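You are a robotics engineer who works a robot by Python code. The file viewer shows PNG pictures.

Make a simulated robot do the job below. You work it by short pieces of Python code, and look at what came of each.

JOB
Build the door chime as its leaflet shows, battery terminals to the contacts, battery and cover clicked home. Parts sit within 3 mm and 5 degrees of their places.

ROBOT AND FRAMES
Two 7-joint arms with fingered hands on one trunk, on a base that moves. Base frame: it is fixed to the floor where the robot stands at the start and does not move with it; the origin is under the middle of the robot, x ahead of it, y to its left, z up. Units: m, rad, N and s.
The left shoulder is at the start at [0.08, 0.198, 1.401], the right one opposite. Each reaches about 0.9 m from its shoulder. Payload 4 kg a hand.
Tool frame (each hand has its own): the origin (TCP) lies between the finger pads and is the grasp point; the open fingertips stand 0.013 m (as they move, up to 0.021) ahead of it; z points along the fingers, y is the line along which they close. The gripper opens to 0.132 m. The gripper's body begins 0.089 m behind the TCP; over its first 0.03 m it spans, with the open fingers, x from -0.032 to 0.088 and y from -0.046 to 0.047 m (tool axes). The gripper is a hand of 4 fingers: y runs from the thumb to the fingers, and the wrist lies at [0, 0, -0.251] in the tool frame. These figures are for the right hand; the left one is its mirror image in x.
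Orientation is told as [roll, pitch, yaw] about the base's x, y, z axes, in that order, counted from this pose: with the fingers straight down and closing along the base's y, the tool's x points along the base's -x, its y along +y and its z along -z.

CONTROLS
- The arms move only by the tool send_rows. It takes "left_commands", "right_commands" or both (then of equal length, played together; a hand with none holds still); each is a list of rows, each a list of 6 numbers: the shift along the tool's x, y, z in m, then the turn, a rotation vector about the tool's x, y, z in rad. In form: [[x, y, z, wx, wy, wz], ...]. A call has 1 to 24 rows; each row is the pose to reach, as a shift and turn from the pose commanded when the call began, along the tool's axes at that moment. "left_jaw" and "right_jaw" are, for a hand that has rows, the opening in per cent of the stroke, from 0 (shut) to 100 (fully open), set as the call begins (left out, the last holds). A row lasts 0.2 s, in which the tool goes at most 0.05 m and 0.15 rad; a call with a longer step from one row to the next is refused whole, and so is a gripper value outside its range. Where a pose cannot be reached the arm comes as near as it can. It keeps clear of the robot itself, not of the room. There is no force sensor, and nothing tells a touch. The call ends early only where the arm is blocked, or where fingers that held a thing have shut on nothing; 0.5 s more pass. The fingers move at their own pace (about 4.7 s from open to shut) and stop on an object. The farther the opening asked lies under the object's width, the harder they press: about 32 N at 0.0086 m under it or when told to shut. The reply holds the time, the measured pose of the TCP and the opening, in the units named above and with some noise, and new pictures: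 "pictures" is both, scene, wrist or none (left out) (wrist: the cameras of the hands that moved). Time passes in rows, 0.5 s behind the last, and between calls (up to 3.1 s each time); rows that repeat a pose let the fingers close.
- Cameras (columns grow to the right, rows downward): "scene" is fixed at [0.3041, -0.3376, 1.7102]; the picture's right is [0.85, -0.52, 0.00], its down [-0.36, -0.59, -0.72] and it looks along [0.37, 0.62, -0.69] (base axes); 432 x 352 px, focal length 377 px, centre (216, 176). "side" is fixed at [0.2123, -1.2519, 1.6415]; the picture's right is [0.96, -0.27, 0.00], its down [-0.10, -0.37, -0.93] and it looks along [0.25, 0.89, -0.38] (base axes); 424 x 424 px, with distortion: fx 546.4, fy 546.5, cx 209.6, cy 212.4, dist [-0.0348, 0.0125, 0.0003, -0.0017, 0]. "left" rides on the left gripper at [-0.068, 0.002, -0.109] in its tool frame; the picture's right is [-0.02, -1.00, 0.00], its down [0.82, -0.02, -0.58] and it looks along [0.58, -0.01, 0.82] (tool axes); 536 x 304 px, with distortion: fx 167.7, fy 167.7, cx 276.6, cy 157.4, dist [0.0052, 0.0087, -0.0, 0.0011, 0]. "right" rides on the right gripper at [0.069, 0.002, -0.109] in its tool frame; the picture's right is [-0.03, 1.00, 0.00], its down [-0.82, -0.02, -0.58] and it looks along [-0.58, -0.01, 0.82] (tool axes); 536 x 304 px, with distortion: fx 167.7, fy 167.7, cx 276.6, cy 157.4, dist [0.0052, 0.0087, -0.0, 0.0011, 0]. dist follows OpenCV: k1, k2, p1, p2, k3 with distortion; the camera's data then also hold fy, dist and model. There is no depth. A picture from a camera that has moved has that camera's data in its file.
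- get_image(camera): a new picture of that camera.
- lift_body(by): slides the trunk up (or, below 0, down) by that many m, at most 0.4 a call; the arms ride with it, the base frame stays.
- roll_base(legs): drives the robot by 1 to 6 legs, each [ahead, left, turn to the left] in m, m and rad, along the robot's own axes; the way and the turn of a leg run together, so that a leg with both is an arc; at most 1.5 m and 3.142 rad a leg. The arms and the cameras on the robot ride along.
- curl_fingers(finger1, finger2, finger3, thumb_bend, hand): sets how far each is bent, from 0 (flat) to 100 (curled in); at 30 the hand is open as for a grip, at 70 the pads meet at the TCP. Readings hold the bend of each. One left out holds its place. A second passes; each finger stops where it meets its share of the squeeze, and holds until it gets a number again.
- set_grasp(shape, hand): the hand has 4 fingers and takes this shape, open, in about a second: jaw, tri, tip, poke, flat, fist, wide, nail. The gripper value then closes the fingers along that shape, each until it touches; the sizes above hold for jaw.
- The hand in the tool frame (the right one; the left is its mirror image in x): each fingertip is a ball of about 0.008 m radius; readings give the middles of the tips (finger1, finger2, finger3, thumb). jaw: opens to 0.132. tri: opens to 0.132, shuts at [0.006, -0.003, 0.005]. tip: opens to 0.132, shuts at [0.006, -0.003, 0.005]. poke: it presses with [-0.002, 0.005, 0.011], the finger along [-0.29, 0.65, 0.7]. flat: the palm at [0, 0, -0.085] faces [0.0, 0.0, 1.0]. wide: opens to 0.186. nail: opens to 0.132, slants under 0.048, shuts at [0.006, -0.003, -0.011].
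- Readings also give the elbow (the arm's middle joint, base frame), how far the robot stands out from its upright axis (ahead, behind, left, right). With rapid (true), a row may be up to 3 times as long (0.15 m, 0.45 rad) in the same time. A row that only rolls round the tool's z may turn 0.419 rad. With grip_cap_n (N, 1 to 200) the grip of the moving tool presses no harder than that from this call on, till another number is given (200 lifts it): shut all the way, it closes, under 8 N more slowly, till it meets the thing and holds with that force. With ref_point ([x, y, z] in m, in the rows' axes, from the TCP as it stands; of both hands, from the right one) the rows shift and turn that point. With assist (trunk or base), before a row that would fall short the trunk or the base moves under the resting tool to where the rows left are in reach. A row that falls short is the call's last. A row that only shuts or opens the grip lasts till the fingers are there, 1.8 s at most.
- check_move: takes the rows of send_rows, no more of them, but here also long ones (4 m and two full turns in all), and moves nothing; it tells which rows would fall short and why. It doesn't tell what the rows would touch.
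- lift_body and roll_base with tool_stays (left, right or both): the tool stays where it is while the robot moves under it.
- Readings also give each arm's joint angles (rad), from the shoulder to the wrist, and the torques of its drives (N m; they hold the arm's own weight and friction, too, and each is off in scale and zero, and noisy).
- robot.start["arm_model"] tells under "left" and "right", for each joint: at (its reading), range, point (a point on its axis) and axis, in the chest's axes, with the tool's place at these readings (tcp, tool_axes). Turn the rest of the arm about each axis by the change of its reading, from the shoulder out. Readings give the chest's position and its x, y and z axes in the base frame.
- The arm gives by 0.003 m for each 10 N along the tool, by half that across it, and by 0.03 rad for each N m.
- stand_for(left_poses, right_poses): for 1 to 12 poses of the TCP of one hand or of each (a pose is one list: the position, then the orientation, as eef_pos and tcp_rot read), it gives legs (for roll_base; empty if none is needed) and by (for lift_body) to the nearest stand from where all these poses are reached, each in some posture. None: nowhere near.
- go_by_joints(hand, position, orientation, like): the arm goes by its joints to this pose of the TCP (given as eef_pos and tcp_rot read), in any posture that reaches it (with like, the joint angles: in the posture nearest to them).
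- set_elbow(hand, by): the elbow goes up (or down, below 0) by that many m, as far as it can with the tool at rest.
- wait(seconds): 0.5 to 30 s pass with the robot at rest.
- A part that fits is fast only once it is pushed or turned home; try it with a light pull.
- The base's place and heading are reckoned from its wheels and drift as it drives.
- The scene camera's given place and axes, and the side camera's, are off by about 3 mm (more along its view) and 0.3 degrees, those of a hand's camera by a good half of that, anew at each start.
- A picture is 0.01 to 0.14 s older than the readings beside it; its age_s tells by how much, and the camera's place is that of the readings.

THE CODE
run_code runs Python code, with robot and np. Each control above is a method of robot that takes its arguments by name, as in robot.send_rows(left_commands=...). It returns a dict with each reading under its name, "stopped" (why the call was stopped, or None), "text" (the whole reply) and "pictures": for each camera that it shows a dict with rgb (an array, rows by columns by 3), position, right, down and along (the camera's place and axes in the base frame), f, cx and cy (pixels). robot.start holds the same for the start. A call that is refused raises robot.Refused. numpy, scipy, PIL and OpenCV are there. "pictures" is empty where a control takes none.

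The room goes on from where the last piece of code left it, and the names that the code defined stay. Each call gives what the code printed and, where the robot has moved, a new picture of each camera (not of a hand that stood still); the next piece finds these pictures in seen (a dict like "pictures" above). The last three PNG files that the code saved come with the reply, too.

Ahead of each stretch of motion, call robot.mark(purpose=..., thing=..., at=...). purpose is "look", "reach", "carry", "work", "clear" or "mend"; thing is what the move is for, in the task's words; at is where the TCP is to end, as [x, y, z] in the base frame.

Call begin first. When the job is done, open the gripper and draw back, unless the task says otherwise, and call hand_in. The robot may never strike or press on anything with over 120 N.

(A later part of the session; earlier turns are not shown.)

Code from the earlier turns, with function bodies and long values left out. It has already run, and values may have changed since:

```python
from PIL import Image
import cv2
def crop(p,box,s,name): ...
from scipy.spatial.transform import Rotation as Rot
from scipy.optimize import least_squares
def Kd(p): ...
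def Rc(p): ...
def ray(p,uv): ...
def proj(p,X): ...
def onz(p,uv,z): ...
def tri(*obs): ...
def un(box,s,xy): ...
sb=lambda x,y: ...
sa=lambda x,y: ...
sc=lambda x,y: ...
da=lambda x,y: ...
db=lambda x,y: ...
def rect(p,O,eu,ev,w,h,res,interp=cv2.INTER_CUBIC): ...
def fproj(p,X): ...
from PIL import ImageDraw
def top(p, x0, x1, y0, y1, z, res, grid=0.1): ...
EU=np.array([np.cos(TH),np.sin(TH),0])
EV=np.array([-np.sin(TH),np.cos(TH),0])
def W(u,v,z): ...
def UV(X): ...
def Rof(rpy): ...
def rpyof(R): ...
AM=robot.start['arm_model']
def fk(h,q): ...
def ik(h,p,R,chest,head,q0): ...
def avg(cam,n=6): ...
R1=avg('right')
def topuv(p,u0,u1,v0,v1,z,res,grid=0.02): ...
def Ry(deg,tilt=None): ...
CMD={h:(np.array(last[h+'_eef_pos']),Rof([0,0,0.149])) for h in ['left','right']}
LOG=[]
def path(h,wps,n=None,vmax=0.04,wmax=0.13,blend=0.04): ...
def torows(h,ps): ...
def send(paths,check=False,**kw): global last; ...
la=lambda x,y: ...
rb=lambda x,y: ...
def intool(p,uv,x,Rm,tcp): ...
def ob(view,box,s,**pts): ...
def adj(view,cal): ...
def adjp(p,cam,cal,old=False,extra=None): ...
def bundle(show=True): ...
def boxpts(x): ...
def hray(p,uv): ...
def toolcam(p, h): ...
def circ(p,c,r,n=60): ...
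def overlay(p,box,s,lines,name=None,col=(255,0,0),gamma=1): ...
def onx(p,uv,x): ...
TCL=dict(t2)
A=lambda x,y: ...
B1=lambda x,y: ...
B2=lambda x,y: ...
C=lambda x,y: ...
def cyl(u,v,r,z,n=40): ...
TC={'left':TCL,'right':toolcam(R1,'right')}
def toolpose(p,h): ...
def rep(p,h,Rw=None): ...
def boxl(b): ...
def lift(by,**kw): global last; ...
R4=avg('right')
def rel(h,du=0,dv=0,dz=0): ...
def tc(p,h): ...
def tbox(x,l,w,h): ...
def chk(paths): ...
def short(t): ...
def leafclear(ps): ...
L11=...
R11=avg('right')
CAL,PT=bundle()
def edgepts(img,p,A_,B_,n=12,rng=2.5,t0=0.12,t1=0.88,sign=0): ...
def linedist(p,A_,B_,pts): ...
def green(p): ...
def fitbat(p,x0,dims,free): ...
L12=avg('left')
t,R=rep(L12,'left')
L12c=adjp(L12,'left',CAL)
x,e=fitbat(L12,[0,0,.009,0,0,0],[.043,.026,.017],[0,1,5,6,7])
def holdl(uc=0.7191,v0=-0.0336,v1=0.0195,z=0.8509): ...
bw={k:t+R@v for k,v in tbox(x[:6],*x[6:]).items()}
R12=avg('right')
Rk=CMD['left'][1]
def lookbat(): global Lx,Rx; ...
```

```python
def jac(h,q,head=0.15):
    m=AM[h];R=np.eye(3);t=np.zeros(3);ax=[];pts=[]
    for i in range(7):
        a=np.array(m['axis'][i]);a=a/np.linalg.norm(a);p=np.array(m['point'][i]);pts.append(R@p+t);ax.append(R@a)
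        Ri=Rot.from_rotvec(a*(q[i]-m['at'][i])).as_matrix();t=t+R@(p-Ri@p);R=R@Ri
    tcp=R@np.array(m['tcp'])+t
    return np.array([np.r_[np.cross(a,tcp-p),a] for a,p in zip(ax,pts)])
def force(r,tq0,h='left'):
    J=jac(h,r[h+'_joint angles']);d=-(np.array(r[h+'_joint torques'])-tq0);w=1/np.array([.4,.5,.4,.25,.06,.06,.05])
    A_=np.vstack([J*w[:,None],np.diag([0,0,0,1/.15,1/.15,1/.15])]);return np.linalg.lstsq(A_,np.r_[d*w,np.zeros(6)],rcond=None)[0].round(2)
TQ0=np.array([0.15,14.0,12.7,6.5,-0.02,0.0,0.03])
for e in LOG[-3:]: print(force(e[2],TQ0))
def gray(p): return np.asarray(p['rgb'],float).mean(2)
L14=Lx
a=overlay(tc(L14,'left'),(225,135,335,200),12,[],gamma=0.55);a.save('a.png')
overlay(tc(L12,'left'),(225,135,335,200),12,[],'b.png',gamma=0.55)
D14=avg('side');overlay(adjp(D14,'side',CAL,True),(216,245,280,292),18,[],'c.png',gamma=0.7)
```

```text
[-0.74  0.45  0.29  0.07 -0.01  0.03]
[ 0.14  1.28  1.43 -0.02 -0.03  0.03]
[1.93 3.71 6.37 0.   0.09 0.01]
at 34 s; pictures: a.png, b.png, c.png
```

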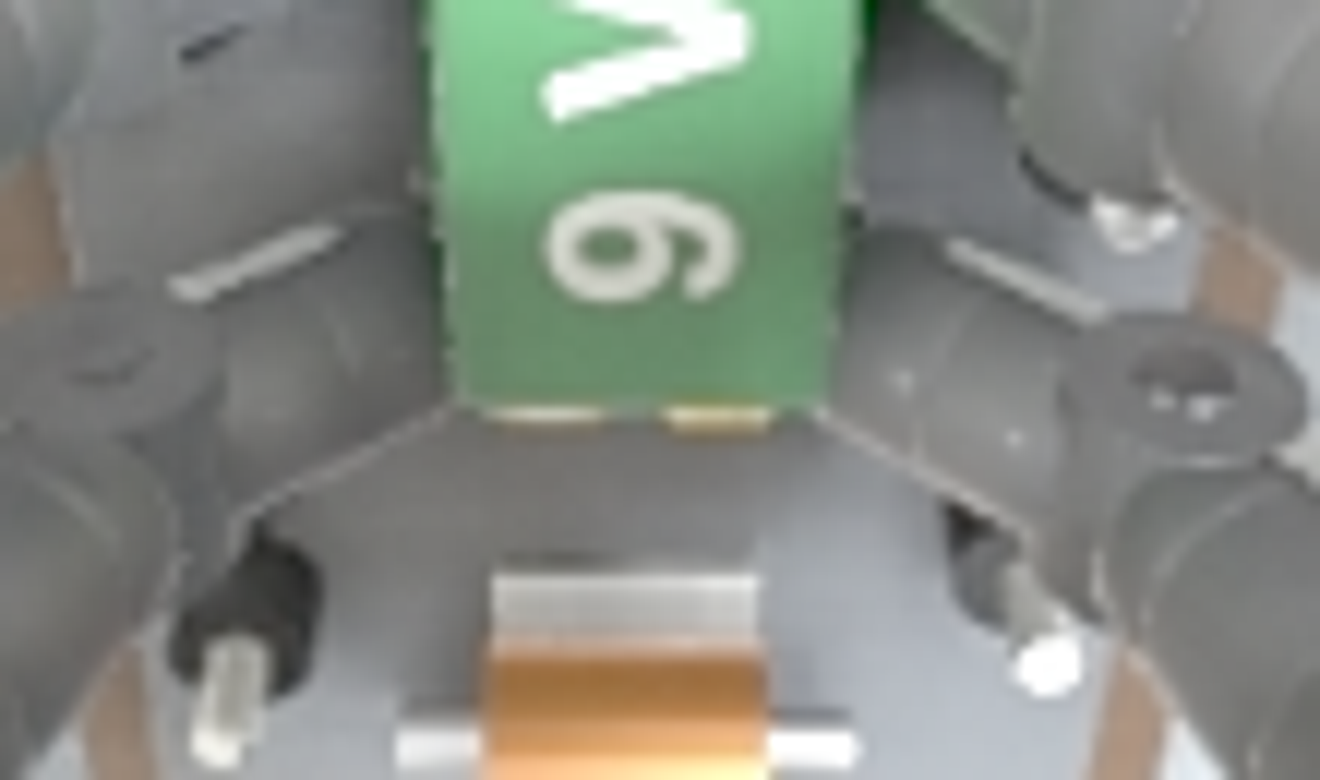

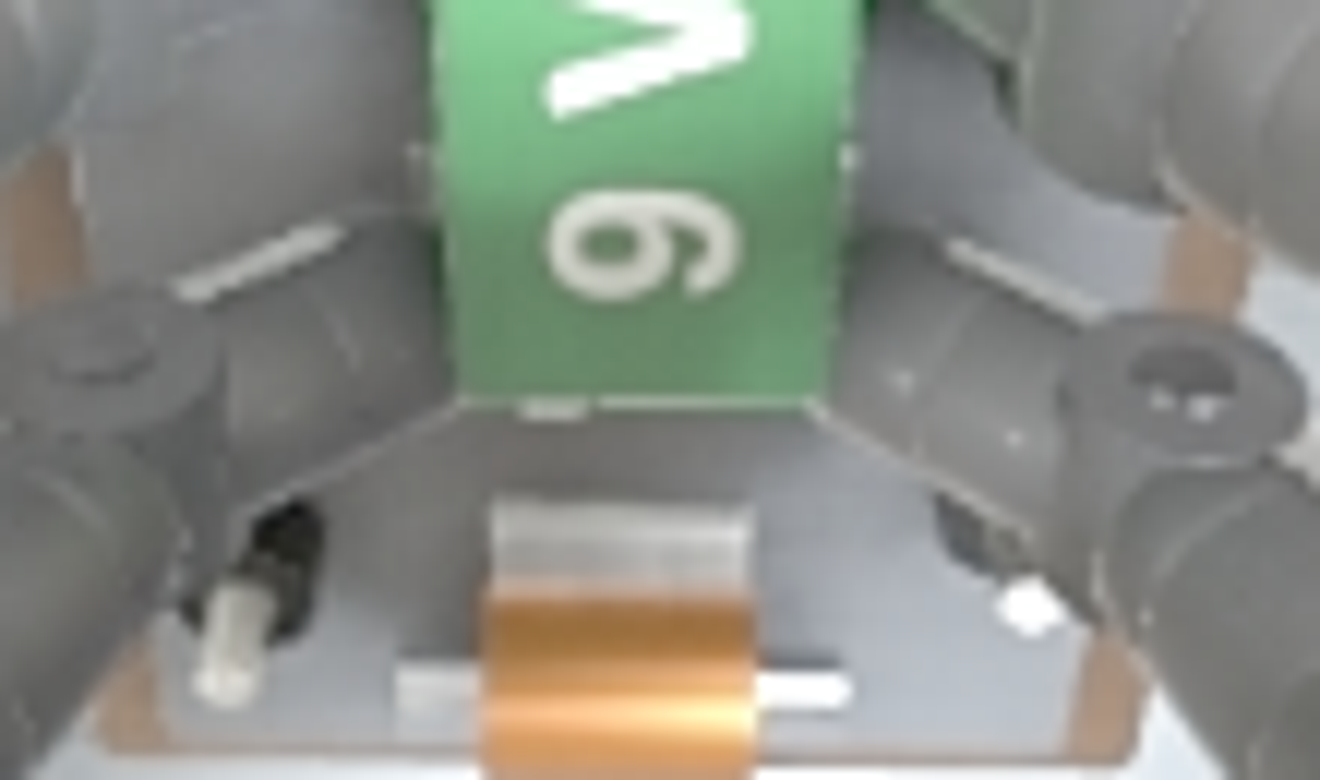

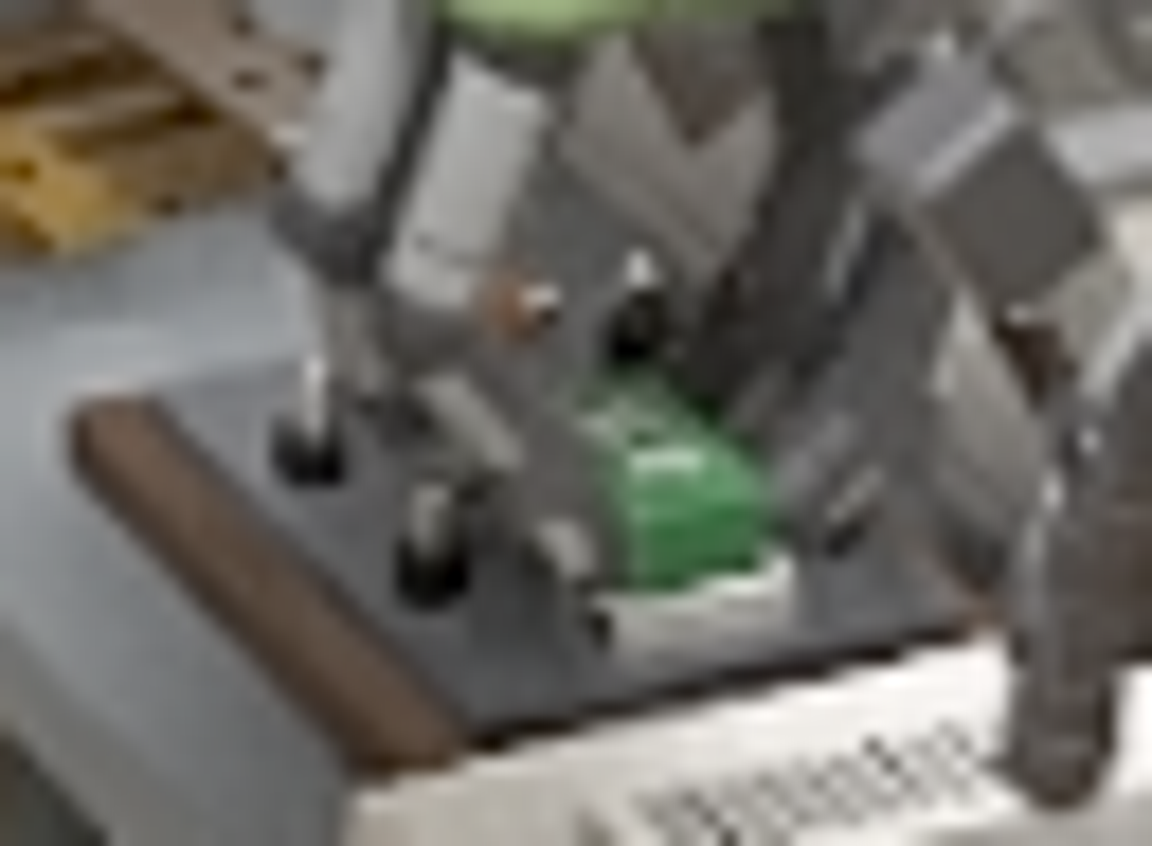

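```python
L13=LOG[-2][3]
def strip(p,u0,u1,v0,v1,z,res=0.00008,g=1.0):
    q=dict(p);q['rgb']=(np.asarray(p['rgb'],float)/255)**g*255
    return np.array(topuv(q,u0,u1,v0,v1,z,res,0.005))
ims=[strip(adj(k,CAL),0.697,0.742,-0.04,0.026,0.8509,0.0001,g) for k,g in [('L11',2),('R4',1),('R11',1),('R1',1)]]
Image.fromarray(np.vstack([np.hstack(ims[:2]),np.hstack(ims[2:])])).save('a.png')
ims=[np.array(overlay(tc(p,'left'),(248,100,312,178),7,[],gamma=0.8)) for p in (L12,L13,L14)]
Image.fromarray(np.hstack(ims)).save('b.png')
for p in (L12,L13,L14):
    a=np.asarray(p['rgb'],float)
    print('col',a[98:126,272:284,0].mean(1).round(0))
    print('far',a[164:173,276:279,1].mean(1).round(0))
for p,rw in ((L12,110),(L13,111),(L14,112)):
    a=np.asarray(p['rgb'],float);print(a[rw,254:306,0].round(0));print(green(p)[115,254:306].round(0))
```

```text
col [132. 131. 154. 165. 159. 224. 255. 255. 255. 180.  73.  74.  72. 107. 129. 118. 112. 109. 107. 101.  90. 100. 134. 135. 110.  97.  97.  97.]
far [ 81.  81.  80.  79. 121.  57.  56.  58.  58.]
col [150. 144. 140. 137. 146. 212. 208. 211. 255. 255. 255. 255.  93.  71. 125. 115. 111. 109. 109. 105.  94. 100. 135. 141. 121. 101. 101. 101.]
far [ 87.  88.  86.  85. 100.  68.  66.  66.  68.]
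col [146. 140. 134. 128. 125. 162. 214. 208. 212. 255. 255. 255. 255.  62. 115. 110. 106. 105. 106. 104.  95.  87. 112. 134. 126.  96.  96.  96.]
far [85. 85. 85. 84. 90. 83. 57. 58. 60.]
[110.  94.  87. 255. 255. 255. 238. 157.  73.  76.  80.  76.  76.  75.  76.  76.  74.  73.  74.  74.  74.  73.  72.  71.  72.  70.  70.  70.  70.
  70.  68.  68.  66.  64.  64.  61.  57.  55.  52.  48.  50.  80. 159. 143. 149. 132. 103. 109. 110. 110. 113. 113.]
[-1. -1. -1. -1. -0.  0.  3. 12. 28. 44. 53. 56. 57. 58. 59. 59. 58. 58. 58. 58. 58. 58. 58. 58. 58. 57. 57. 57. 56. 56. 55. 54. 54. 53. 53. 52. 51.
 50. 49. 46. 40. 27. 14.  5.  2.  1.  0.  0.  0.  0.  0.  0.]
[ 98.  98.  98. 173. 255. 255. 255. 156.  80.  79.  94.  80.  86.  91.  97. 105. 111. 110. 110. 110. 111. 108.  52.  51.  52.  53.  52.  51.  53.
  53.  50.  51.  52.  53.  55.  54.  57.  54.  50.  49.  36.  26.  46.  88. 211. 210. 200. 122. 104.  99.  97.  98.]
[ 0.  0. -1. -1. -2. -0.  2.  8. 22. 36. 46. 49. 51. 52. 54. 54. 54. 52. 52. 52. 52. 52. 51. 50. 50. 50. 50. 49. 49. 49. 50. 49. 48. 48. 47. 47. 48.
 46. 44. 43. 36. 25. 13.  4.  1.  0.  0.  2.  0.  0.  0.  0.]
[ 86.  86.  85.  97. 152. 249. 242.  90.  52. 112. 118. 121. 125. 127. 131. 135. 139. 140. 138. 138. 138. 134. 106. 104. 104. 104. 103. 104. 103.
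 102. 102. 101. 103. 103. 104. 102. 102. 104. 103. 100.  75.  40.  67. 119. 224. 202. 158.  91.  79.  72.  68.  70.]
[-1. -1. -1. -1. -0. -0.  2. 10. 24. 38. 46. 49. 50. 50. 50. 50. 49. 49. 49. 48. 49. 48. 48. 48. 48. 47. 47. 47. 47. 47. 47. 46. 46. 45. 45. 44. 44.
 43. 41. 39. 32. 21.  9.  3.  1.  0.  0.  0. -0.  0.  0.  0.]
at 34 s; pictures: a.png, b.png
```

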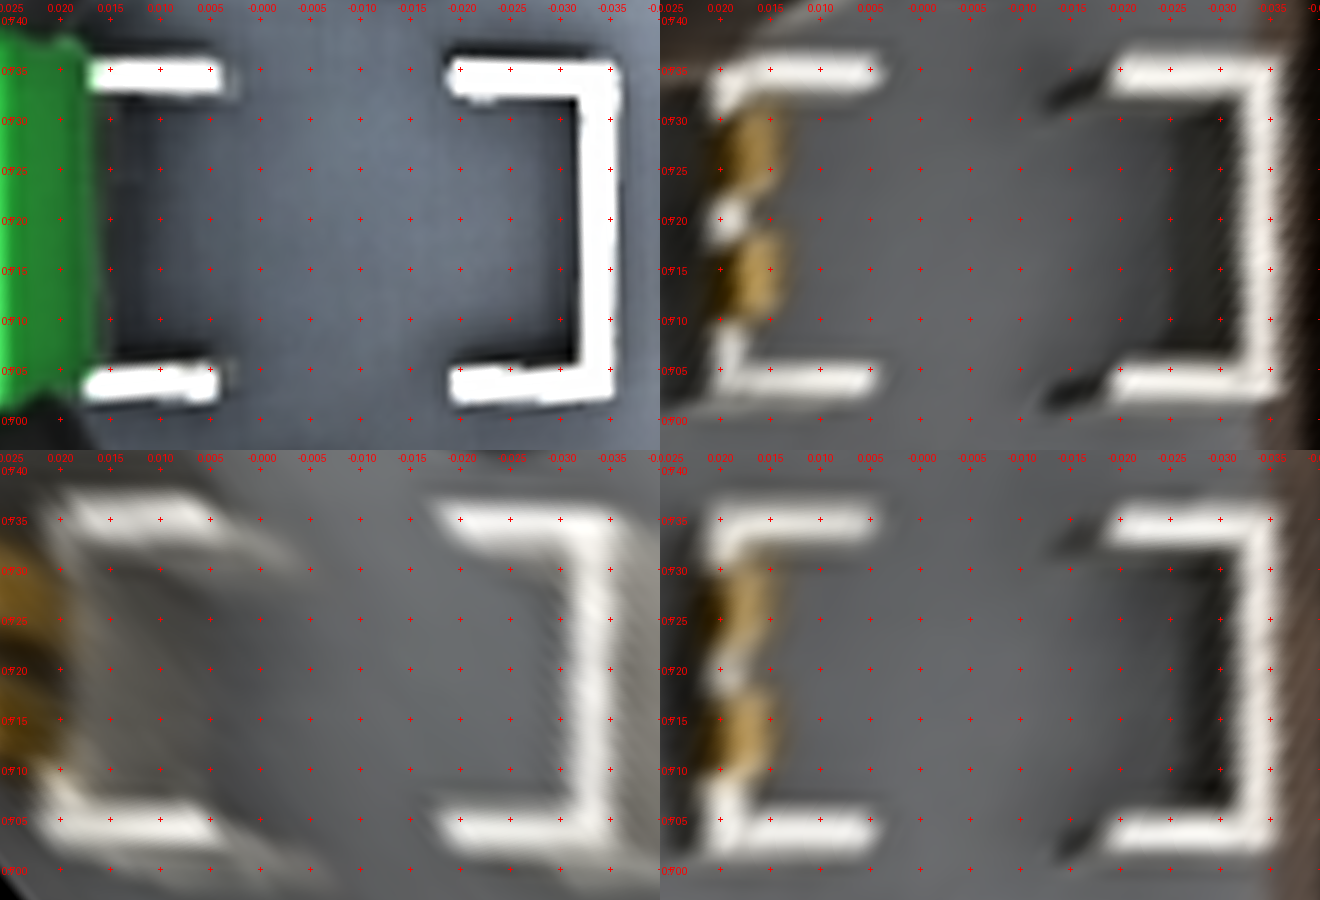

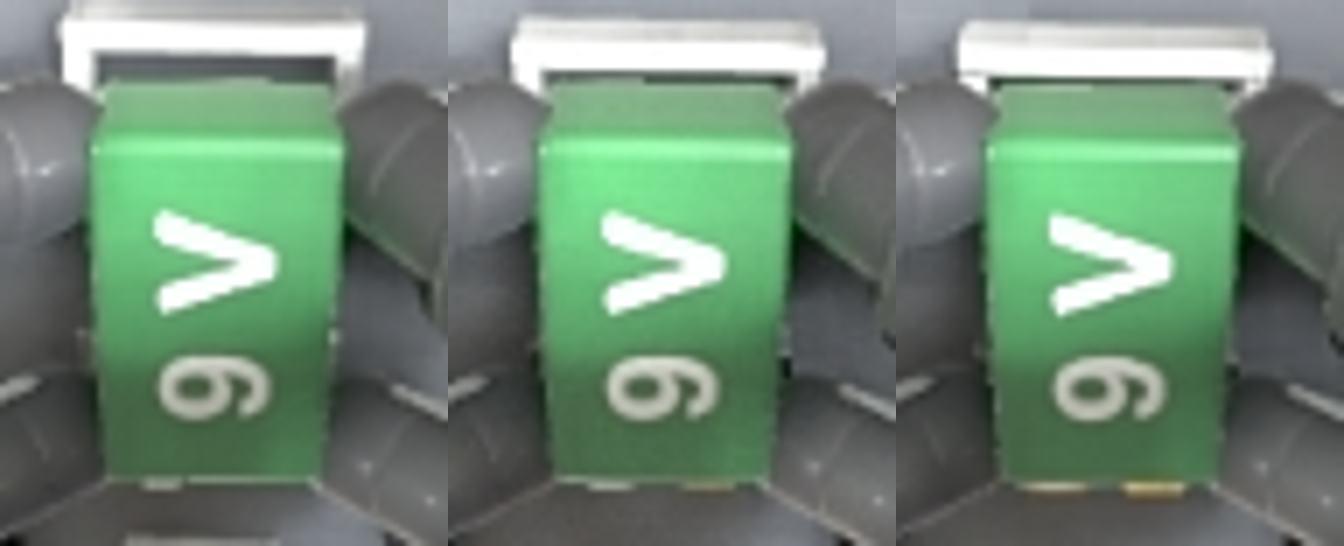

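```python
def prof(p,rows,c0,c1,ch=None):
    a=np.asarray(p['rgb'],float);a=a.mean(2) if ch is None else ch
    return a[rows[0]:rows[1],c0:c1].mean(0)
def edge(p,rows,c,ch=None,w=3):
    s=prof(p,rows,c-w,c+w+1,ch);g=np.abs(np.diff(s));i=np.argmax(g);k=np.arange(len(g));ww=g*(np.abs(k-i)<=1);return c-w+0.5+ww@k/ww.sum()
for nm,rows,cl,cr,zt in [('plate near',(97,100),221,337,0.0255),('wall outer',(108,110),257,302,0.0165),('wall base',(104,106),258,300,0.022),('sol block',(184,187),265,288,0.017),('coil',(192,195),265,289,0.006),('wood far',(193,196),232,320,.034)]:
    a,b=edge(L14,rows,cl),edge(L14,rows,cr);rw=(rows[0]+rows[1]-1)/2
    A_,B_=onz(TCL,(a,rw),zt),onz(TCL,(b,rw),zt);print(nm,round(a,2),round(b,2),(A_+B_)/2,round(A_[1]-B_[1],4))
G=np.asarray(L14['rgb'],float)[...,1]
for rows,cl,cr in [((122,126),260,297),((130,134),261,296),((138,142),261,296),((144,148),261,295),((156,160),262,294),((163,167),262,293)]:
    a,b=edge(L14,rows,cl,G,2),edge(L14,rows,cr,G,2);rw=(rows[0]+rows[1]-1)/2
    A_,B_=onz(TCL,(a,rw),0.0012),onz(TCL,(b,rw),0.0012);print('bat',round(a,2),round(b,2),(A_+B_)/2,round(A_[1]-B_[1],4))
```

```text
plate near 220.26 337.58 [-0.0299 -0.0002  0.0255] 0.0928
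wall outer 256.33 301.25 [-0.0246 -0.0002  0.0165] 0.0344
wall base 256.62 300.42 [-0.0259 -0.      0.022 ] 0.0346
sol block 265.53 287.54 [ 0.0573 -0.0005  0.017 ] 0.0231
coil 264.52 288.48 [ 0.0575 -0.0004  0.006 ] 0.0239
wood far 230.08 321.41 [ 0.0896 -0.0002  0.034 ] 0.1137
bat 260.71 296.36 [-0.0191 -0.0001  0.0012] 0.0254
bat 260.55 296.04 [-0.0128 -0.0001  0.0012] 0.026
bat 260.58 295.7 [-0.0061 -0.0002  0.0012] 0.0266
bat 260.69 295.37 [-0.0008 -0.0002  0.0012] 0.0269
bat 261.55 294.23 [ 0.0106 -0.0005  0.0012] 0.0266
bat 261.9 293.41 [ 0.0178 -0.0005  0.0012] 0.0264
at 34 s; pictures: none, as the robot has not moved
```

```python
def blue(p): a=np.asarray(p['rgb'],float);return a[...,2]
def lum(p): a=np.asarray(p['rgb'],float);return a@[.299,.587,.114]
def Bp(m,a,b,z): # chime frame
    c,s=np.cos(m['yaw']),np.sin(m['yaw']);return W(m['uc']+c*a-s*b,m['vc']+s*a+c*b,z)
def medge(m,n):
    pa,pb,zp=m['pa'],m['pb'],m['zp']
    if n=='pF': return Bp(m,pa,-pb,zp),Bp(m,pa,pb,zp)
    if n=='pN': return Bp(m,-pa,-pb,zp),Bp(m,-pa,pb,zp)
    if n=='pR': return Bp(m,-pa,-pb,zp),Bp(m,pa,-pb,zp)
    if n=='pL': return Bp(m,-pa,pb,zp),Bp(m,pa,pb,zp)
M0=dict(uc=.7191,vc=.0205,yaw=0.,pa=.0457,pb=.0622,zp=.8407)
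V2={'L11':(L11,'left'),'L12':(L12,'left'),'L14':(L14,'left'),'R1':(R1,'right'),'R4':(R4,'right'),'R11':(R11,'right')}
USE={'L11':[('pF',.02,.42),('pN',.02,.46),('pR',.03,.97),('pF',.8,.97)],
 'L12':[('pF',.01,.11),('pN',.01,.15),('pR',.03,.97),('pF',.42,.52),('pN',.42,.55),('pF',.8,.97),('pN',.86,.97),('pL',.05,.25),('pL',.75,.95)],
 'L14':[('pF',.01,.10),('pN',.01,.14),('pR',.03,.97),('pF',.42,.5),('pN',.42,.52),('pF',.8,.97),('pN',.86,.97),('pL',.05,.22),('pL',.78,.95)],
 'R1':[('pN',.03,.97),('pL',.03,.97),('pF',.45,.62),('pF',.78,.97),('pR',.03,.3),('pR',.78,.95)],
 'R4':[('pN',.03,.97),('pL',.03,.97),('pF',.78,.97),('pR',.03,.3)],
 'R11':[('pR',.03,.97),('pN',.03,.5),('pF',.03,.25)]}
EP=[]
for v,lst in USE.items():
    p=adjp(V2[v][0],V2[v][1],CAL);img=lum(p)
    for n,t0,t1 in lst:
        A_,B_=medge(M0,n)
        a,b,c=fproj(p,np.array([A_,B_,Bp(M0,0,0,M0['zp'])]));d=b-a;sg=np.sign(np.array([-d[1],d[0]])@(c-a))
        EP.append((v,n,edgepts(img,p,A_,B_,n=max(3,int(14*(t1-t0))),rng=3,t0=t0,t1=t1,sign=sg)))
def dots(p,box,s,pts):
    im=overlay(p,box,s,[]);d=ImageDraw.Draw(im)
    for x in pts:
        u=(x+.5-box[:2])*s;d.ellipse([u[0]-1.5,u[1]-1.5,u[0]+1.5,u[1]+1.5],fill=(255,0,0))
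    return np.array(im)
g=lambda v,box,s:dots(V2[v][0],box,s,np.vstack([e for w,n,e in EP if w==v]))
Image.fromarray(np.hstack([g('L11',(215,30,345,200),4),g('L14',(205,60,350,230),4)])).save('a.png')
Image.fromarray(np.hstack([g('R4',(95,50,225,140),5),g('R11',(436,90,536,180),5)])).save('b.png')
overlay(L14,(220,140,340,210),11,[],'c.png',gamma=0.6)
```

```text
at 34 s; pictures: a.png, b.png, c.png
```

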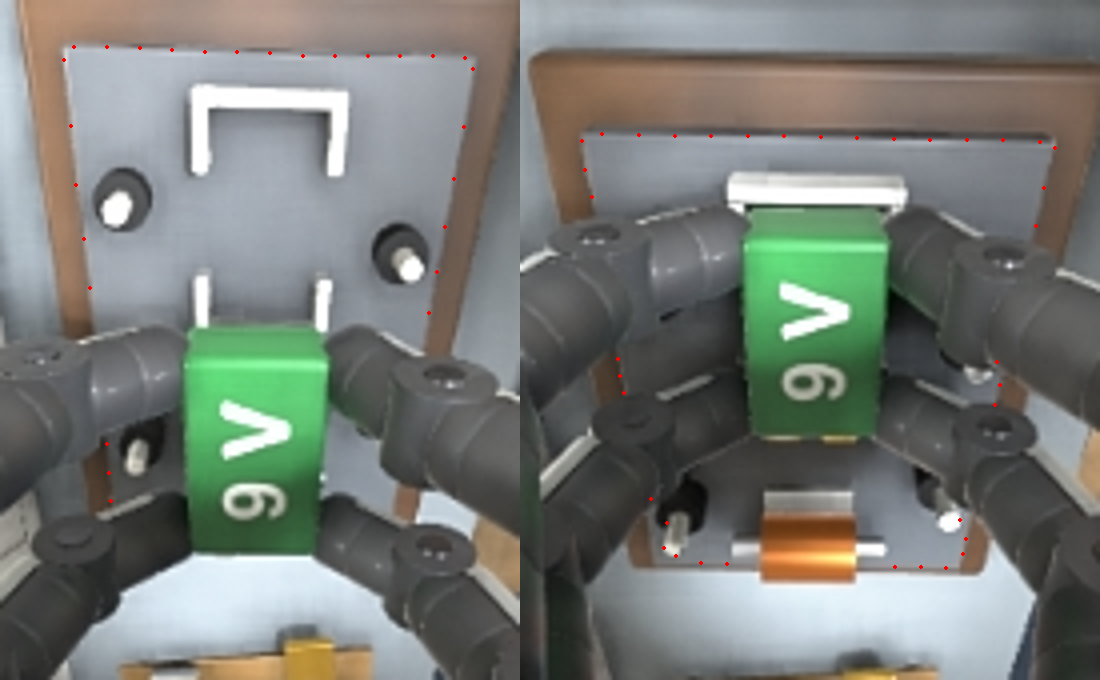

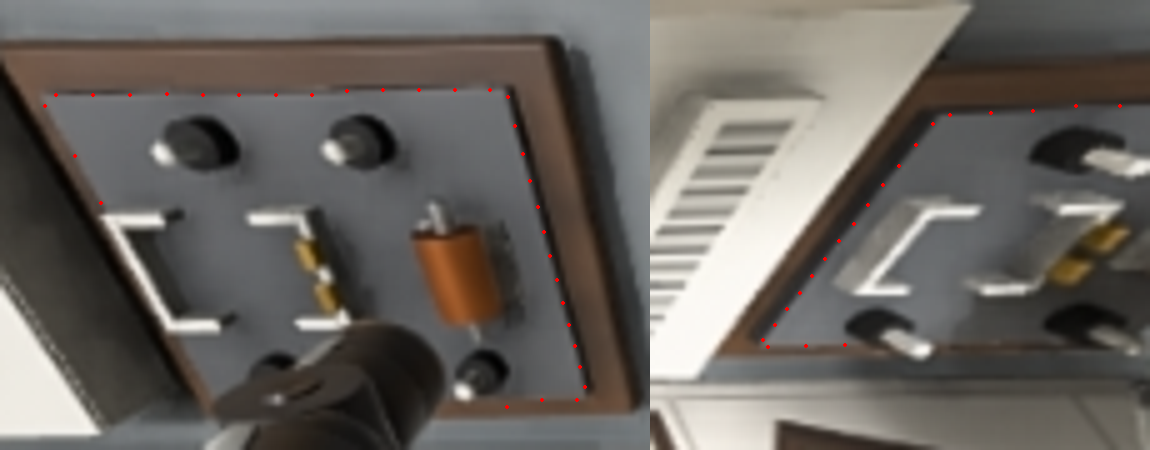

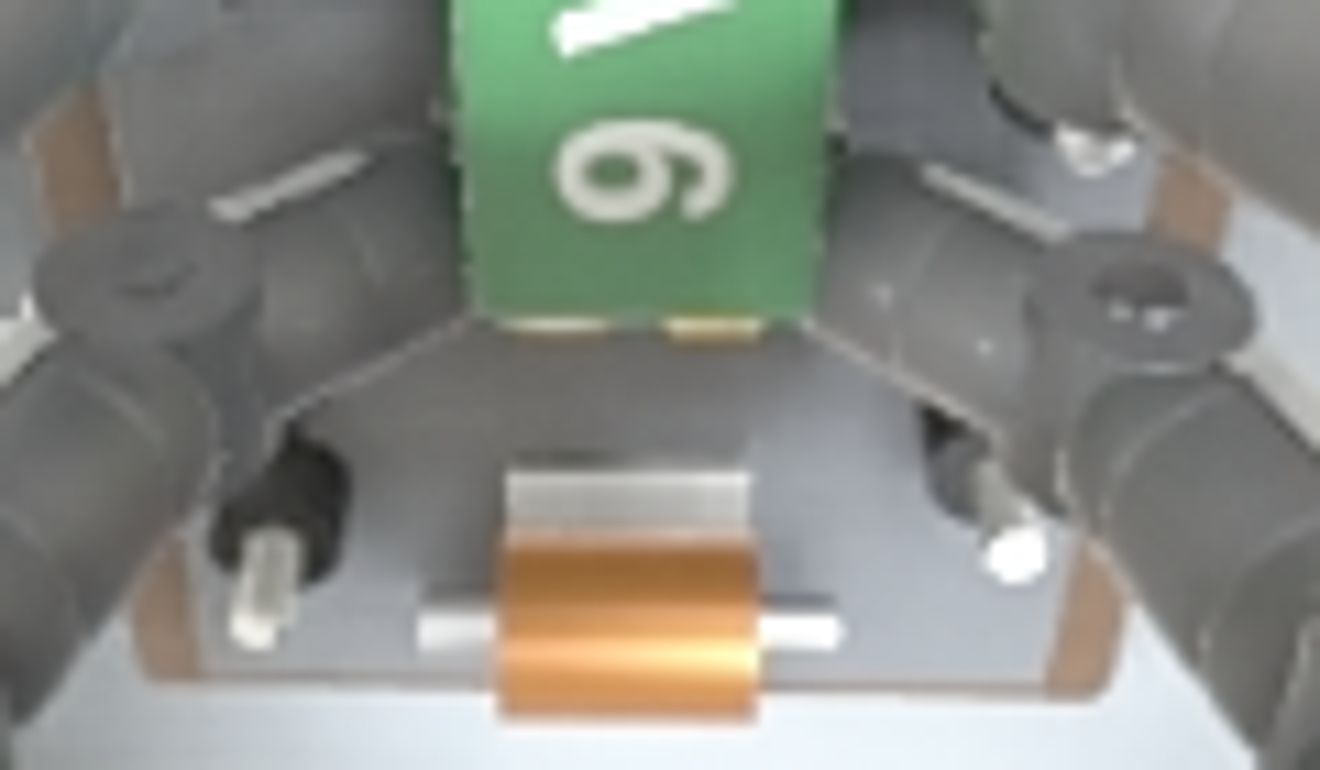

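```python
for v in ('L12','L14'): USE[v]=[e if e[:2]!=('pF',.8) else ('pF',.88,.98) for e in USE[v]]
def getEP(v,p,m,lst,rng=2.5):
    out=[];img=blue(p)
    for n,t0,t1 in lst:
        A_,B_=medge(m,n)
        a,b,c=fproj(p,np.array([A_,B_,Bp(m,0,0,m['zp'])]));d=b-a;sg=np.sign(np.array([-d[1],d[0]])@(c-a))
        out.append((v,n,edgepts(img,p,A_,B_,n=max(3,int(16*(t1-t0))),rng=rng,t0=t0,t1=t1,sign=sg)))
    return out
EP=sum([getEP(v,adjp(V2[v][0],V2[v][1],CAL),M0,l) for v,l in USE.items()],[])
ks=list(M0);vs=list(V2);sgv=np.array([.001]*3+[.002]*3)
def f(x):
    m=dict(zip(ks,x[:6]));cams={v:adjp(V2[v][0],V2[v][1],CAL,False,x[6+6*i:12+6*i]*sgv) for i,v in enumerate(vs)}
    return np.concatenate([x[6:]]+[linedist(cams[v],*medge(m,n),e)/0.3 for v,n,e in EP])
s=least_squares(f,np.r_[[M0[k] for k in ks],np.zeros(6*len(vs))],loss='soft_l1',x_scale='jac')
M1=dict(zip(ks,s.x[:6]));print(M1,np.median(np.abs(s.fun)))
for i,v in enumerate(vs):
    ex=s.x[6+6*i:12+6*i]*sgv;q=adjp(V2[v][0],V2[v][1],CAL,False,ex);h=V2[v][1];R=Rc(q)@Rc(TC[h]).T
    print(v,UV(ex[:3]),UV(ex[3:]),'tcp',UV(q['position']-R@TC[h]['position']),np.degrees(UV(Rot.from_matrix(R@Ry(-90 if h=='left' else 0).T).as_rotvec())).round(2))
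```

```text
{'uc': np.float64(0.7195903276839967), 'vc': np.float64(0.02055279633837802), 'yaw': np.float64(-0.002761200804830467), 'pa': np.float64(0.045876568600628886), 'pb': np.float64(0.06255965858966314), 'zp': np.float64(0.8416691446611436)} 0.26646411668089776
L11 [ 0.0003 -0.0004  0.0019] [-0.0006 -0.0002  0.0012] tcp [0.7216 0.023  0.9117] [ 0.13 -0.19 -0.15]
L12 [0.0004 0.0013 0.0001] [ 0.0001 -0.0007 -0.0001] tcp [ 0.719  -0.008   0.8722] [ 0.26 -0.31 -0.55]
L14 [-0.0005  0.     -0.001 ] [ 0.001   0.0001 -0.0004] tcp [ 0.7195 -0.0087  0.8662] [ 0.31 -0.55 -0.65]
R1 [-0.0001  0.      0.0002] [ 0.0003 -0.0001 -0.0002] tcp [0.7145 0.1934 1.0543] [-0.01  0.18 -0.01]
R4 [-0.0001 -0.0003 -0.0006] [ 0.0001  0.0006 -0.0003] tcp [0.714  0.1921 0.9896] [ 0.1   0.25 -0.11]
R11 [-0.     -0.0002 -0.    ] [ 0.     -0.0004 -0.0003] tcp [ 0.633  -0.3875  1.0007] [ 0.1   0.21 -0.03]
at 34 s; pictures: none, as the robot has not moved
```

```python
def pnp(p,lst,m=None,h='left',prior=None):
    m=M1 if m is None else m;ex=np.zeros(6)
    for it in range(2):
        EPx=getEP('x',adjp(p,h,CAL,False,ex*sgv),m,lst,rng=3 if it==0 else 2)
        s=least_squares(lambda x:np.concatenate([x]+[linedist(adjp(p,h,CAL,False,x*sgv),*medge(m,n),e)/0.3 for v,n,e in EPx]),ex,loss='soft_l1');ex=s.x
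    q=adjp(p,h,CAL,False,ex*sgv);R=Rc(q)@Rc(TC[h]).T;t=q['position']-R@TC[h]['position']
    print('pnp tcp',UV(t),'minus cmd',UV(t-CMD[h][0]),'rot',np.degrees(UV(Rot.from_matrix(R@Ry(-90).T).as_rotvec())).round(2),'res',np.median(np.abs(s.fun[6:])).round(2))
    return q,t,R
r=send({'left':[(rel('left',0.0002,-0.0004,0.0035),Rk),(rel('left',0.0002,-0.0004,0.0035),Rk),(rel('left',0.0002,-0.0004,0.0018),Rk),(rel('left',0.0002,-0.0004,0.0),Rk)]})
print(force(r,TQ0));lookbat();q,t,R=pnp(Lx,USE['L14'])
```

```text
left cmd [ 0.7198 -0.0079  0.8639] meas [ 0.7193 -0.0081  0.8657] bycam [ 0.718  -0.0097  0.8652] rot err [ 0.003 -0.006 -0.   ] w 0.0247
  q [-1.058, 0.086, 0.995, 0.593, 0.686, -2.056, 1.735] tq [-0.37, 11.92, 10.2, 4.89, 0.55, 0.63, -0.01] bend [64.0, 64.0, 64.0, 63.0] 
  tips [[-0.018, 0.0181, 0.0041], [0.018, 0.0178, 0.0053], [0.0184, -0.0182, 0.0045], [-0.0179, -0.018, 0.004]]
stopped None clock 34.9 chest [0.3621, 0.2738, 1.3361]
["left joints allow a turn about the tool's z of: [4.887, -1.396]"]
[ 0.48  2.7   6.66  0.04 -0.1   0.03]
true tcp [ 0.7178 -0.0099  0.8652] minus cmd [-0.002  -0.002   0.0013] rot(uvz) deg [ 0.17 -0.48  0.14]
[-0.0002 -0.0001  0.009   0.      0.      0.0067  0.0439  0.0261  0.017 ] 0.14282565314119022
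pnp tcp [ 0.7192 -0.0087  0.8659] minus cmd [-0.0006 -0.0008  0.002 ] rot [ 0.32 -0.54 -0.49] res 0.47
at 35 s; pictures: scene, side, a.png, b.png, c.png
```

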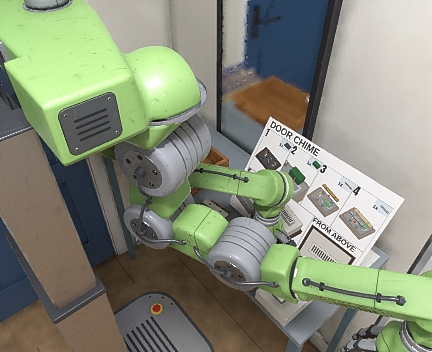

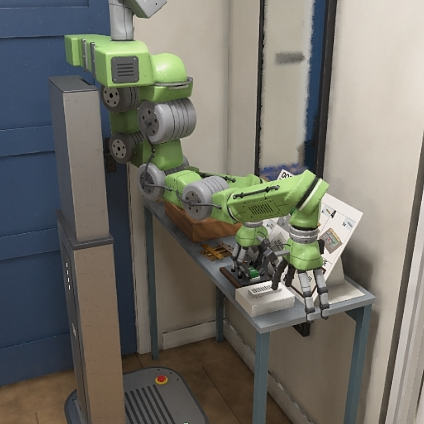

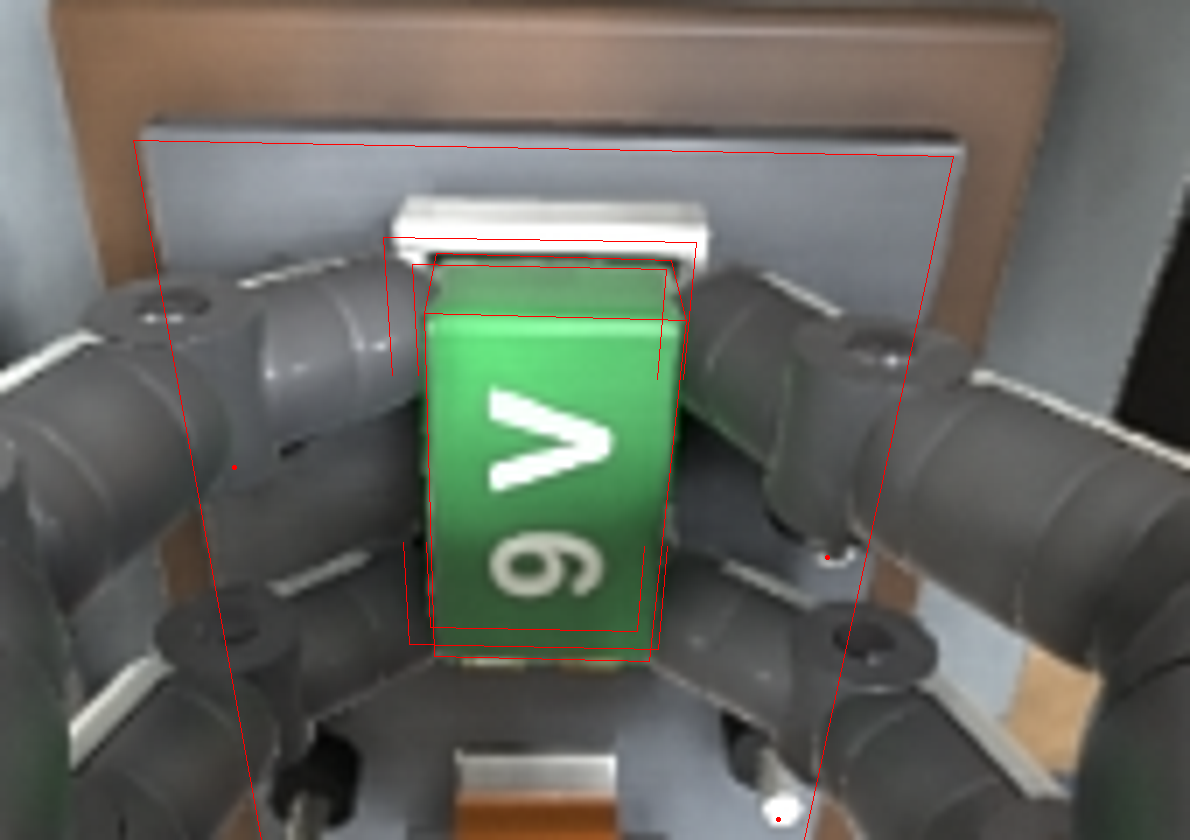

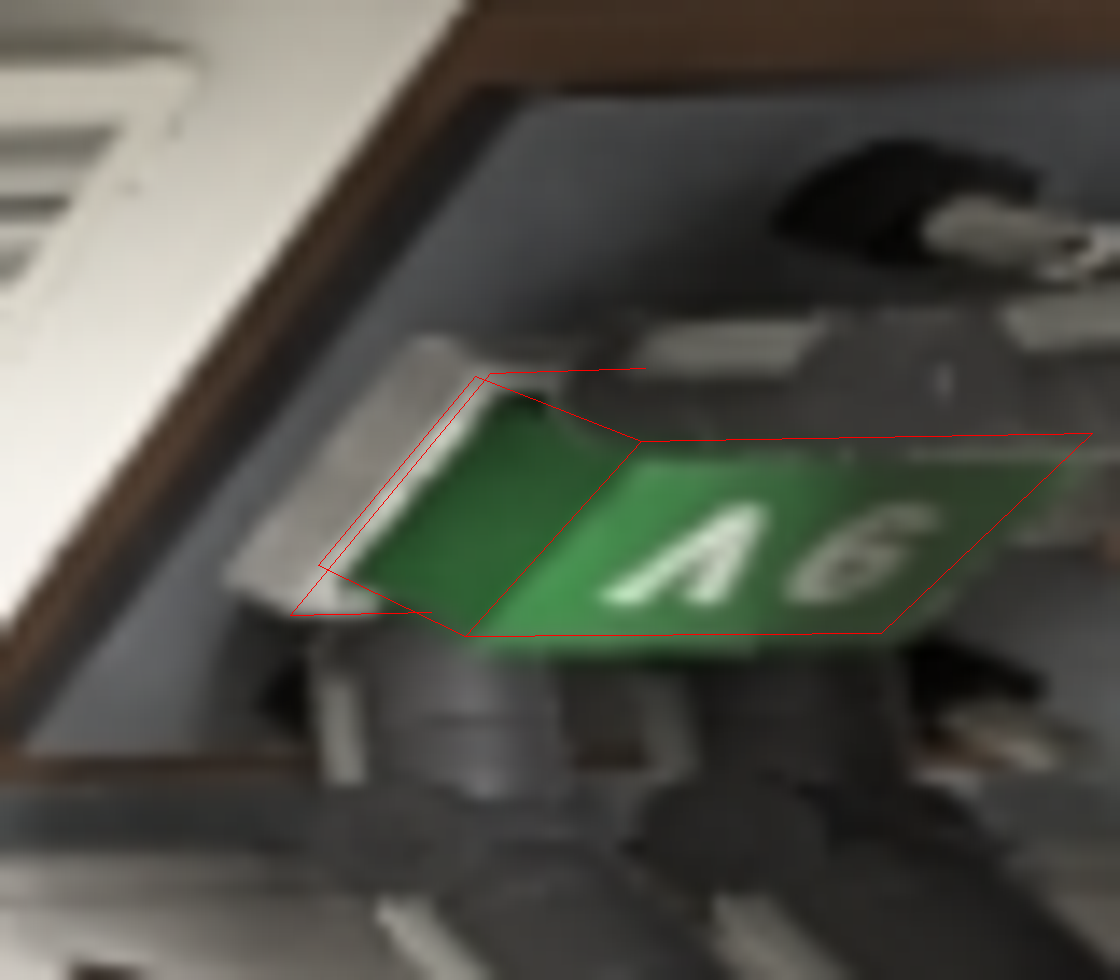

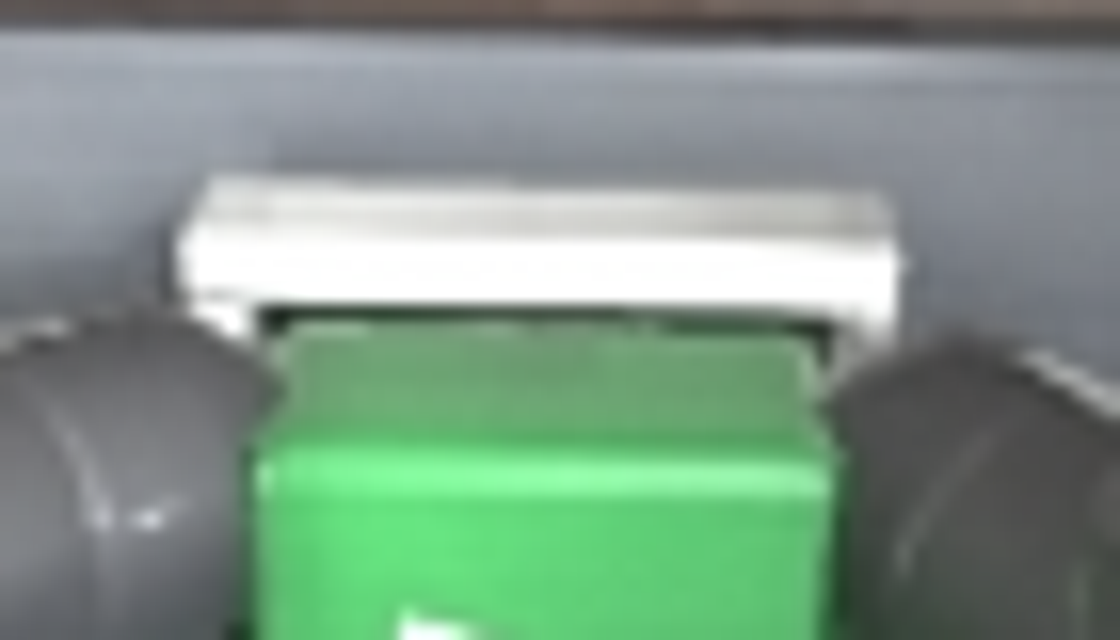

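```python
L15,R15=Lx,Rx
import io
def vprof(p,u0,u1,v0,v1,z,res=0.0001):
    a=rect(p,W(u1,v0,z),EV,-EU,v1-v0,u1-u0,res,cv2.INTER_LINEAR).astype(float).mean(0);return v0+(np.arange(len(a))+.5)*res,a
def peaks(v,y,th=1.0):
    from scipy.signal import find_peaks
    from scipy.ndimage import gaussian_filter1d as gf
    g=np.gradient(gf(y,3));i,_=find_peaks(np.abs(g),height=th);return [(round(v[k]*1000,2),round(g[k],1)) for k in i]
for nm,p,h in [('L11',L11,'left'),('L12',L12,'left'),('L13',L13,'left'),('L14',L14,'left'),('L15',L15,'left'),('R11',R11,'right'),('R12',R12,'right'),('R15',R15,'right'),('R4',R4,'right'),('R1',R1,'right')]:
    q=adjp(p,h,CAL)
    if h=='left': q=pnp(p,USE['L11' if nm=='L11' else 'L12' if nm=='L12' else 'L14'])[0]
    v,a=vprof(q,.710,.728,-.06,.045,.850)
    print(nm,UV(q['position']),[(float(x),float(y)) for x,y in peaks(v,a@[.299,.587,.114],0.45)])
```

```text
pnp tcp [0.7216 0.023  0.9117] minus cmd [0.0018 0.0309 0.0478] rot [ 0.14 -0.19 -0.15] res 0.46
L11 [ 0.7236 -0.0456  1.0218] [(-59.45, 0.9), (-53.75, -4.5), (-52.35, 3.4), (-45.65, -0.5), (-43.15, -1.6), (-42.05, 4.3), (-40.85, -0.7), (-38.75, -0.6), (-37.45, -0.7), (-35.95, 8.6), (-32.25, -12.4), (-30.65, 1.0), (-28.55, 1.1), (6.75, -0.5), (11.45, -0.8), (16.25, 1.3), (18.35, -0.5), (19.55, 0.6), (26.05, 3.0), (28.55, -1.8), (41.05, 1.3), (42.75, 1.6), (43.25, 1.6)]
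pnp tcp [ 0.7189 -0.008   0.8721] minus cmd [-0.0009 -0.0001  0.0082] rot [ 0.22 -0.29 -0.55] res 0.34
L12 [ 0.7202 -0.0768  0.9821] [(-57.85, -5.4), (-55.55, 3.5), (-53.85, -1.3), (-49.35, -0.5), (-47.75, -0.5), (-45.55, -3.3), (-44.05, 7.0), (-42.85, -2.2), (-40.65, -0.6), (-37.55, 2.5), (-35.25, 7.0), (-31.55, -12.4), (-28.45, 4.4), (-21.35, 3.9), (-19.35, -2.2), (-10.65, 1.2), (-9.95, 1.2), (-8.75, 1.3), (-5.55, -2.3), (-3.35, 1.7), (0.95, -2.2), (1.95, -2.3), (7.45, -0.6), (9.55, 4.2), (12.95, -2.3), (16.35, 1.2), (18.85, -2.6), (30.05, 2.8), (31.35, -2.4), (32.75, -1.3), (42.35, 3.0)]
pnp tcp [ 0.7197 -0.0084  0.8672] minus cmd [-0.0001 -0.0005  0.0033] rot [ 0.17 -0.38 -0.51] res 0.5
L13 [ 0.7209 -0.0771  0.9772] [(-57.95, -4.7), (-55.55, 4.0), (-53.95, -1.1), (-45.65, -3.2), (-44.05, 7.2), (-42.85, -1.1), (-40.25, -0.7), (-39.25, -0.6), (-37.45, 6.4), (-35.15, 4.6), (-31.95, -15.8), (-30.45, 6.2), (-23.85, 4.4), (-21.55, -2.2), (-13.85, 1.0), (-11.85, 1.3), (-8.65, -2.2), (-6.55, 1.7), (-3.35, -1.9), (-1.45, -2.4), (4.35, -0.6), (5.85, 4.2), (9.05, -2.4), (12.45, 1.4), (14.85, -2.7), (25.65, 1.4), (28.15, -2.6), (44.15, 6.7)]
pnp tcp [ 0.7194 -0.0086  0.866 ] minus cmd [-0.0004 -0.0007  0.0021] rot [ 0.33 -0.53 -0.55] res 0.53
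L14 [ 0.7203 -0.0776  0.9758] [(-58.15, -4.8), (-55.75, 4.1), (-54.05, -1.1), (-45.85, -4.0), (-44.35, 6.4), (-42.75, -0.9), (-39.95, -0.9), (-37.45, 6.2), (-35.05, 4.4), (-31.85, -17.2), (-30.85, 5.0), (-24.25, 3.7), (-22.05, -2.9), (-14.65, 1.2), (-12.25, 1.5), (-9.35, -2.4), (-7.35, 1.8), (-2.35, -2.5), (0.65, -0.5), (3.45, -0.6), (5.05, 3.2), (8.25, -2.3), (11.45, 1.4), (14.85, -2.6), (25.65, 3.5), (27.05, -4.0), (44.25, 5.2)]
pnp tcp [ 0.7192 -0.0087  0.8659] minus cmd [-0.0006 -0.0008  0.002 ] rot [ 0.32 -0.54 -0.49] res 0.47
L15 [ 0.72   -0.0777  0.9758] [(-58.25, -4.7), (-55.95, 4.1), (-53.95, -1.2), (-45.85, -4.4), (-44.25, 6.8), (-42.65, -1.0), (-40.15, -0.9), (-37.45, 6.5), (-35.15, 4.1), (-31.95, -16.2), (-30.85, 3.8), (-24.15, 4.0), (-22.15, -3.0), (-14.65, 1.1), (-12.35, 1.4), (-9.25, -1.9), (-7.45, 1.8), (-2.45, -2.4), (0.35, -0.5), (3.45, -0.7), (5.65, 2.8), (8.05, -2.4), (11.35, 1.3), (14.75, -3.0), (25.55, 2.8), (26.95, -3.3), (44.15, 5.9)]
R11 [ 0.5645 -0.3855  1.11  ] [(-59.25, -0.8), (-52.65, 1.6), (-44.45, 1.1), (-33.65, 3.3), (-29.75, -3.9), (20.75, -1.0), (28.55, 0.8), (32.75, -1.1), (42.05, -0.7)]
R12 [ 0.5648 -0.3859  1.1101] [(-59.35, -0.6), (-53.25, 1.6), (-45.15, 1.1), (-34.45, 2.1), (-30.45, -4.8), (-23.15, 1.6), (20.35, -0.5), (38.75, -0.5), (43.75, -0.5)]
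R15 [ 0.5645 -0.3859  1.1102] [(-53.95, 1.5), (-45.85, 1.4), (-35.05, 1.8), (-31.25, -3.9), (-9.55, 0.7), (4.35, 0.7), (10.25, -1.0), (41.05, -0.6)]
R4 [0.6456 0.1943 1.0995] [(-43.05, -0.9), (-36.75, 5.9), (-33.25, -6.5), (-25.85, 0.8), (13.95, 1.6), (18.95, -2.1), (25.65, 0.6), (30.35, 0.6)]
R1 [0.6459 0.1954 1.1633] [(-41.85, 1.7), (-36.35, 4.8), (-32.75, -5.8), (-27.15, 1.0), (14.95, 1.8), (19.25, -3.3), (24.85, 1.0)]
at 35 s; pictures: none, as the robot has not moved
```

```python
robot.mark(purpose='clear',thing='battery',at=list(W(0.7195,-0.009,0.868)))
p1=rel('left',0,0.0007,0.0025)
r=send({'left':[(p1,Rk),(p1,Rk)]},left_jaw=28)
print(force(r,TQ0));lookbat();q,t,R=pnp(Lx,USE['L14']);L16,R16=Lx,Rx
v,a=vprof(adjp(Rx,'right',CAL),.712,.728,-.06,.045,.850);print(peaks(v,a[:,1],0.45))
```

```text
left cmd [ 0.7198 -0.0072  0.8664] meas [ 0.7183 -0.0084  0.8663] bycam [ 0.7177 -0.0099  0.8661] rot err [ 0.002 -0.004  0.001] w 0.0297
  q [-1.056, 0.082, 1.0, 0.593, 0.691, -2.061, 1.737] tq [-0.04, 13.34, 12.5, 6.35, 0.04, 0.03, 0.02] bend [62.0, 62.0, 62.0, 61.0] 
  tips [[-0.0177, 0.0223, 0.0051], [0.0173, 0.0219, 0.0047], [0.0178, -0.0216, 0.0044], [-0.0181, -0.0216, 0.0044]]
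stopped None clock 35.8 chest [0.3622, 0.2735, 1.3359]
["left joints allow a turn about the tool's z of: [4.887, -1.396]"]
[0.31 0.05 0.65 0.01 0.02 0.01]
true tcp [ 0.7177 -0.01    0.8661] minus cmd [-0.0021 -0.0028 -0.0003] rot(uvz) deg [ 0.19 -0.39  0.1 ]
[-0.0013 -0.0015  0.009   0.      0.     -0.0274  0.043   0.0255  0.017 ] 0.3558197507837372
pnp tcp [ 0.7182 -0.0082  0.8666] minus cmd [-0.0016 -0.001   0.0002] rot [ 0.24 -0.4  -0.4 ] res 0.37
[(np.float64(-53.95), np.float64(1.5)), (np.float64(-45.85), np.float64(1.4)), (np.float64(-35.05), np.float64(2.3)), (np.float64(-31.35), np.float64(-3.8)), (np.float64(-10.85), np.float64(1.1)), (np.float64(2.65), np.float64(1.3)), (np.float64(6.85), np.float64(-0.8)), (np.float64(11.25), np.float64(-1.4)), (np.float64(18.75), np.float64(0.6)), (np.float64(27.95), np.float64(-0.5)), (np.float64(40.15), np.float64(-0.9))]
at 36 s; pictures: scene, left, side, a.png, b.png, c.png
```

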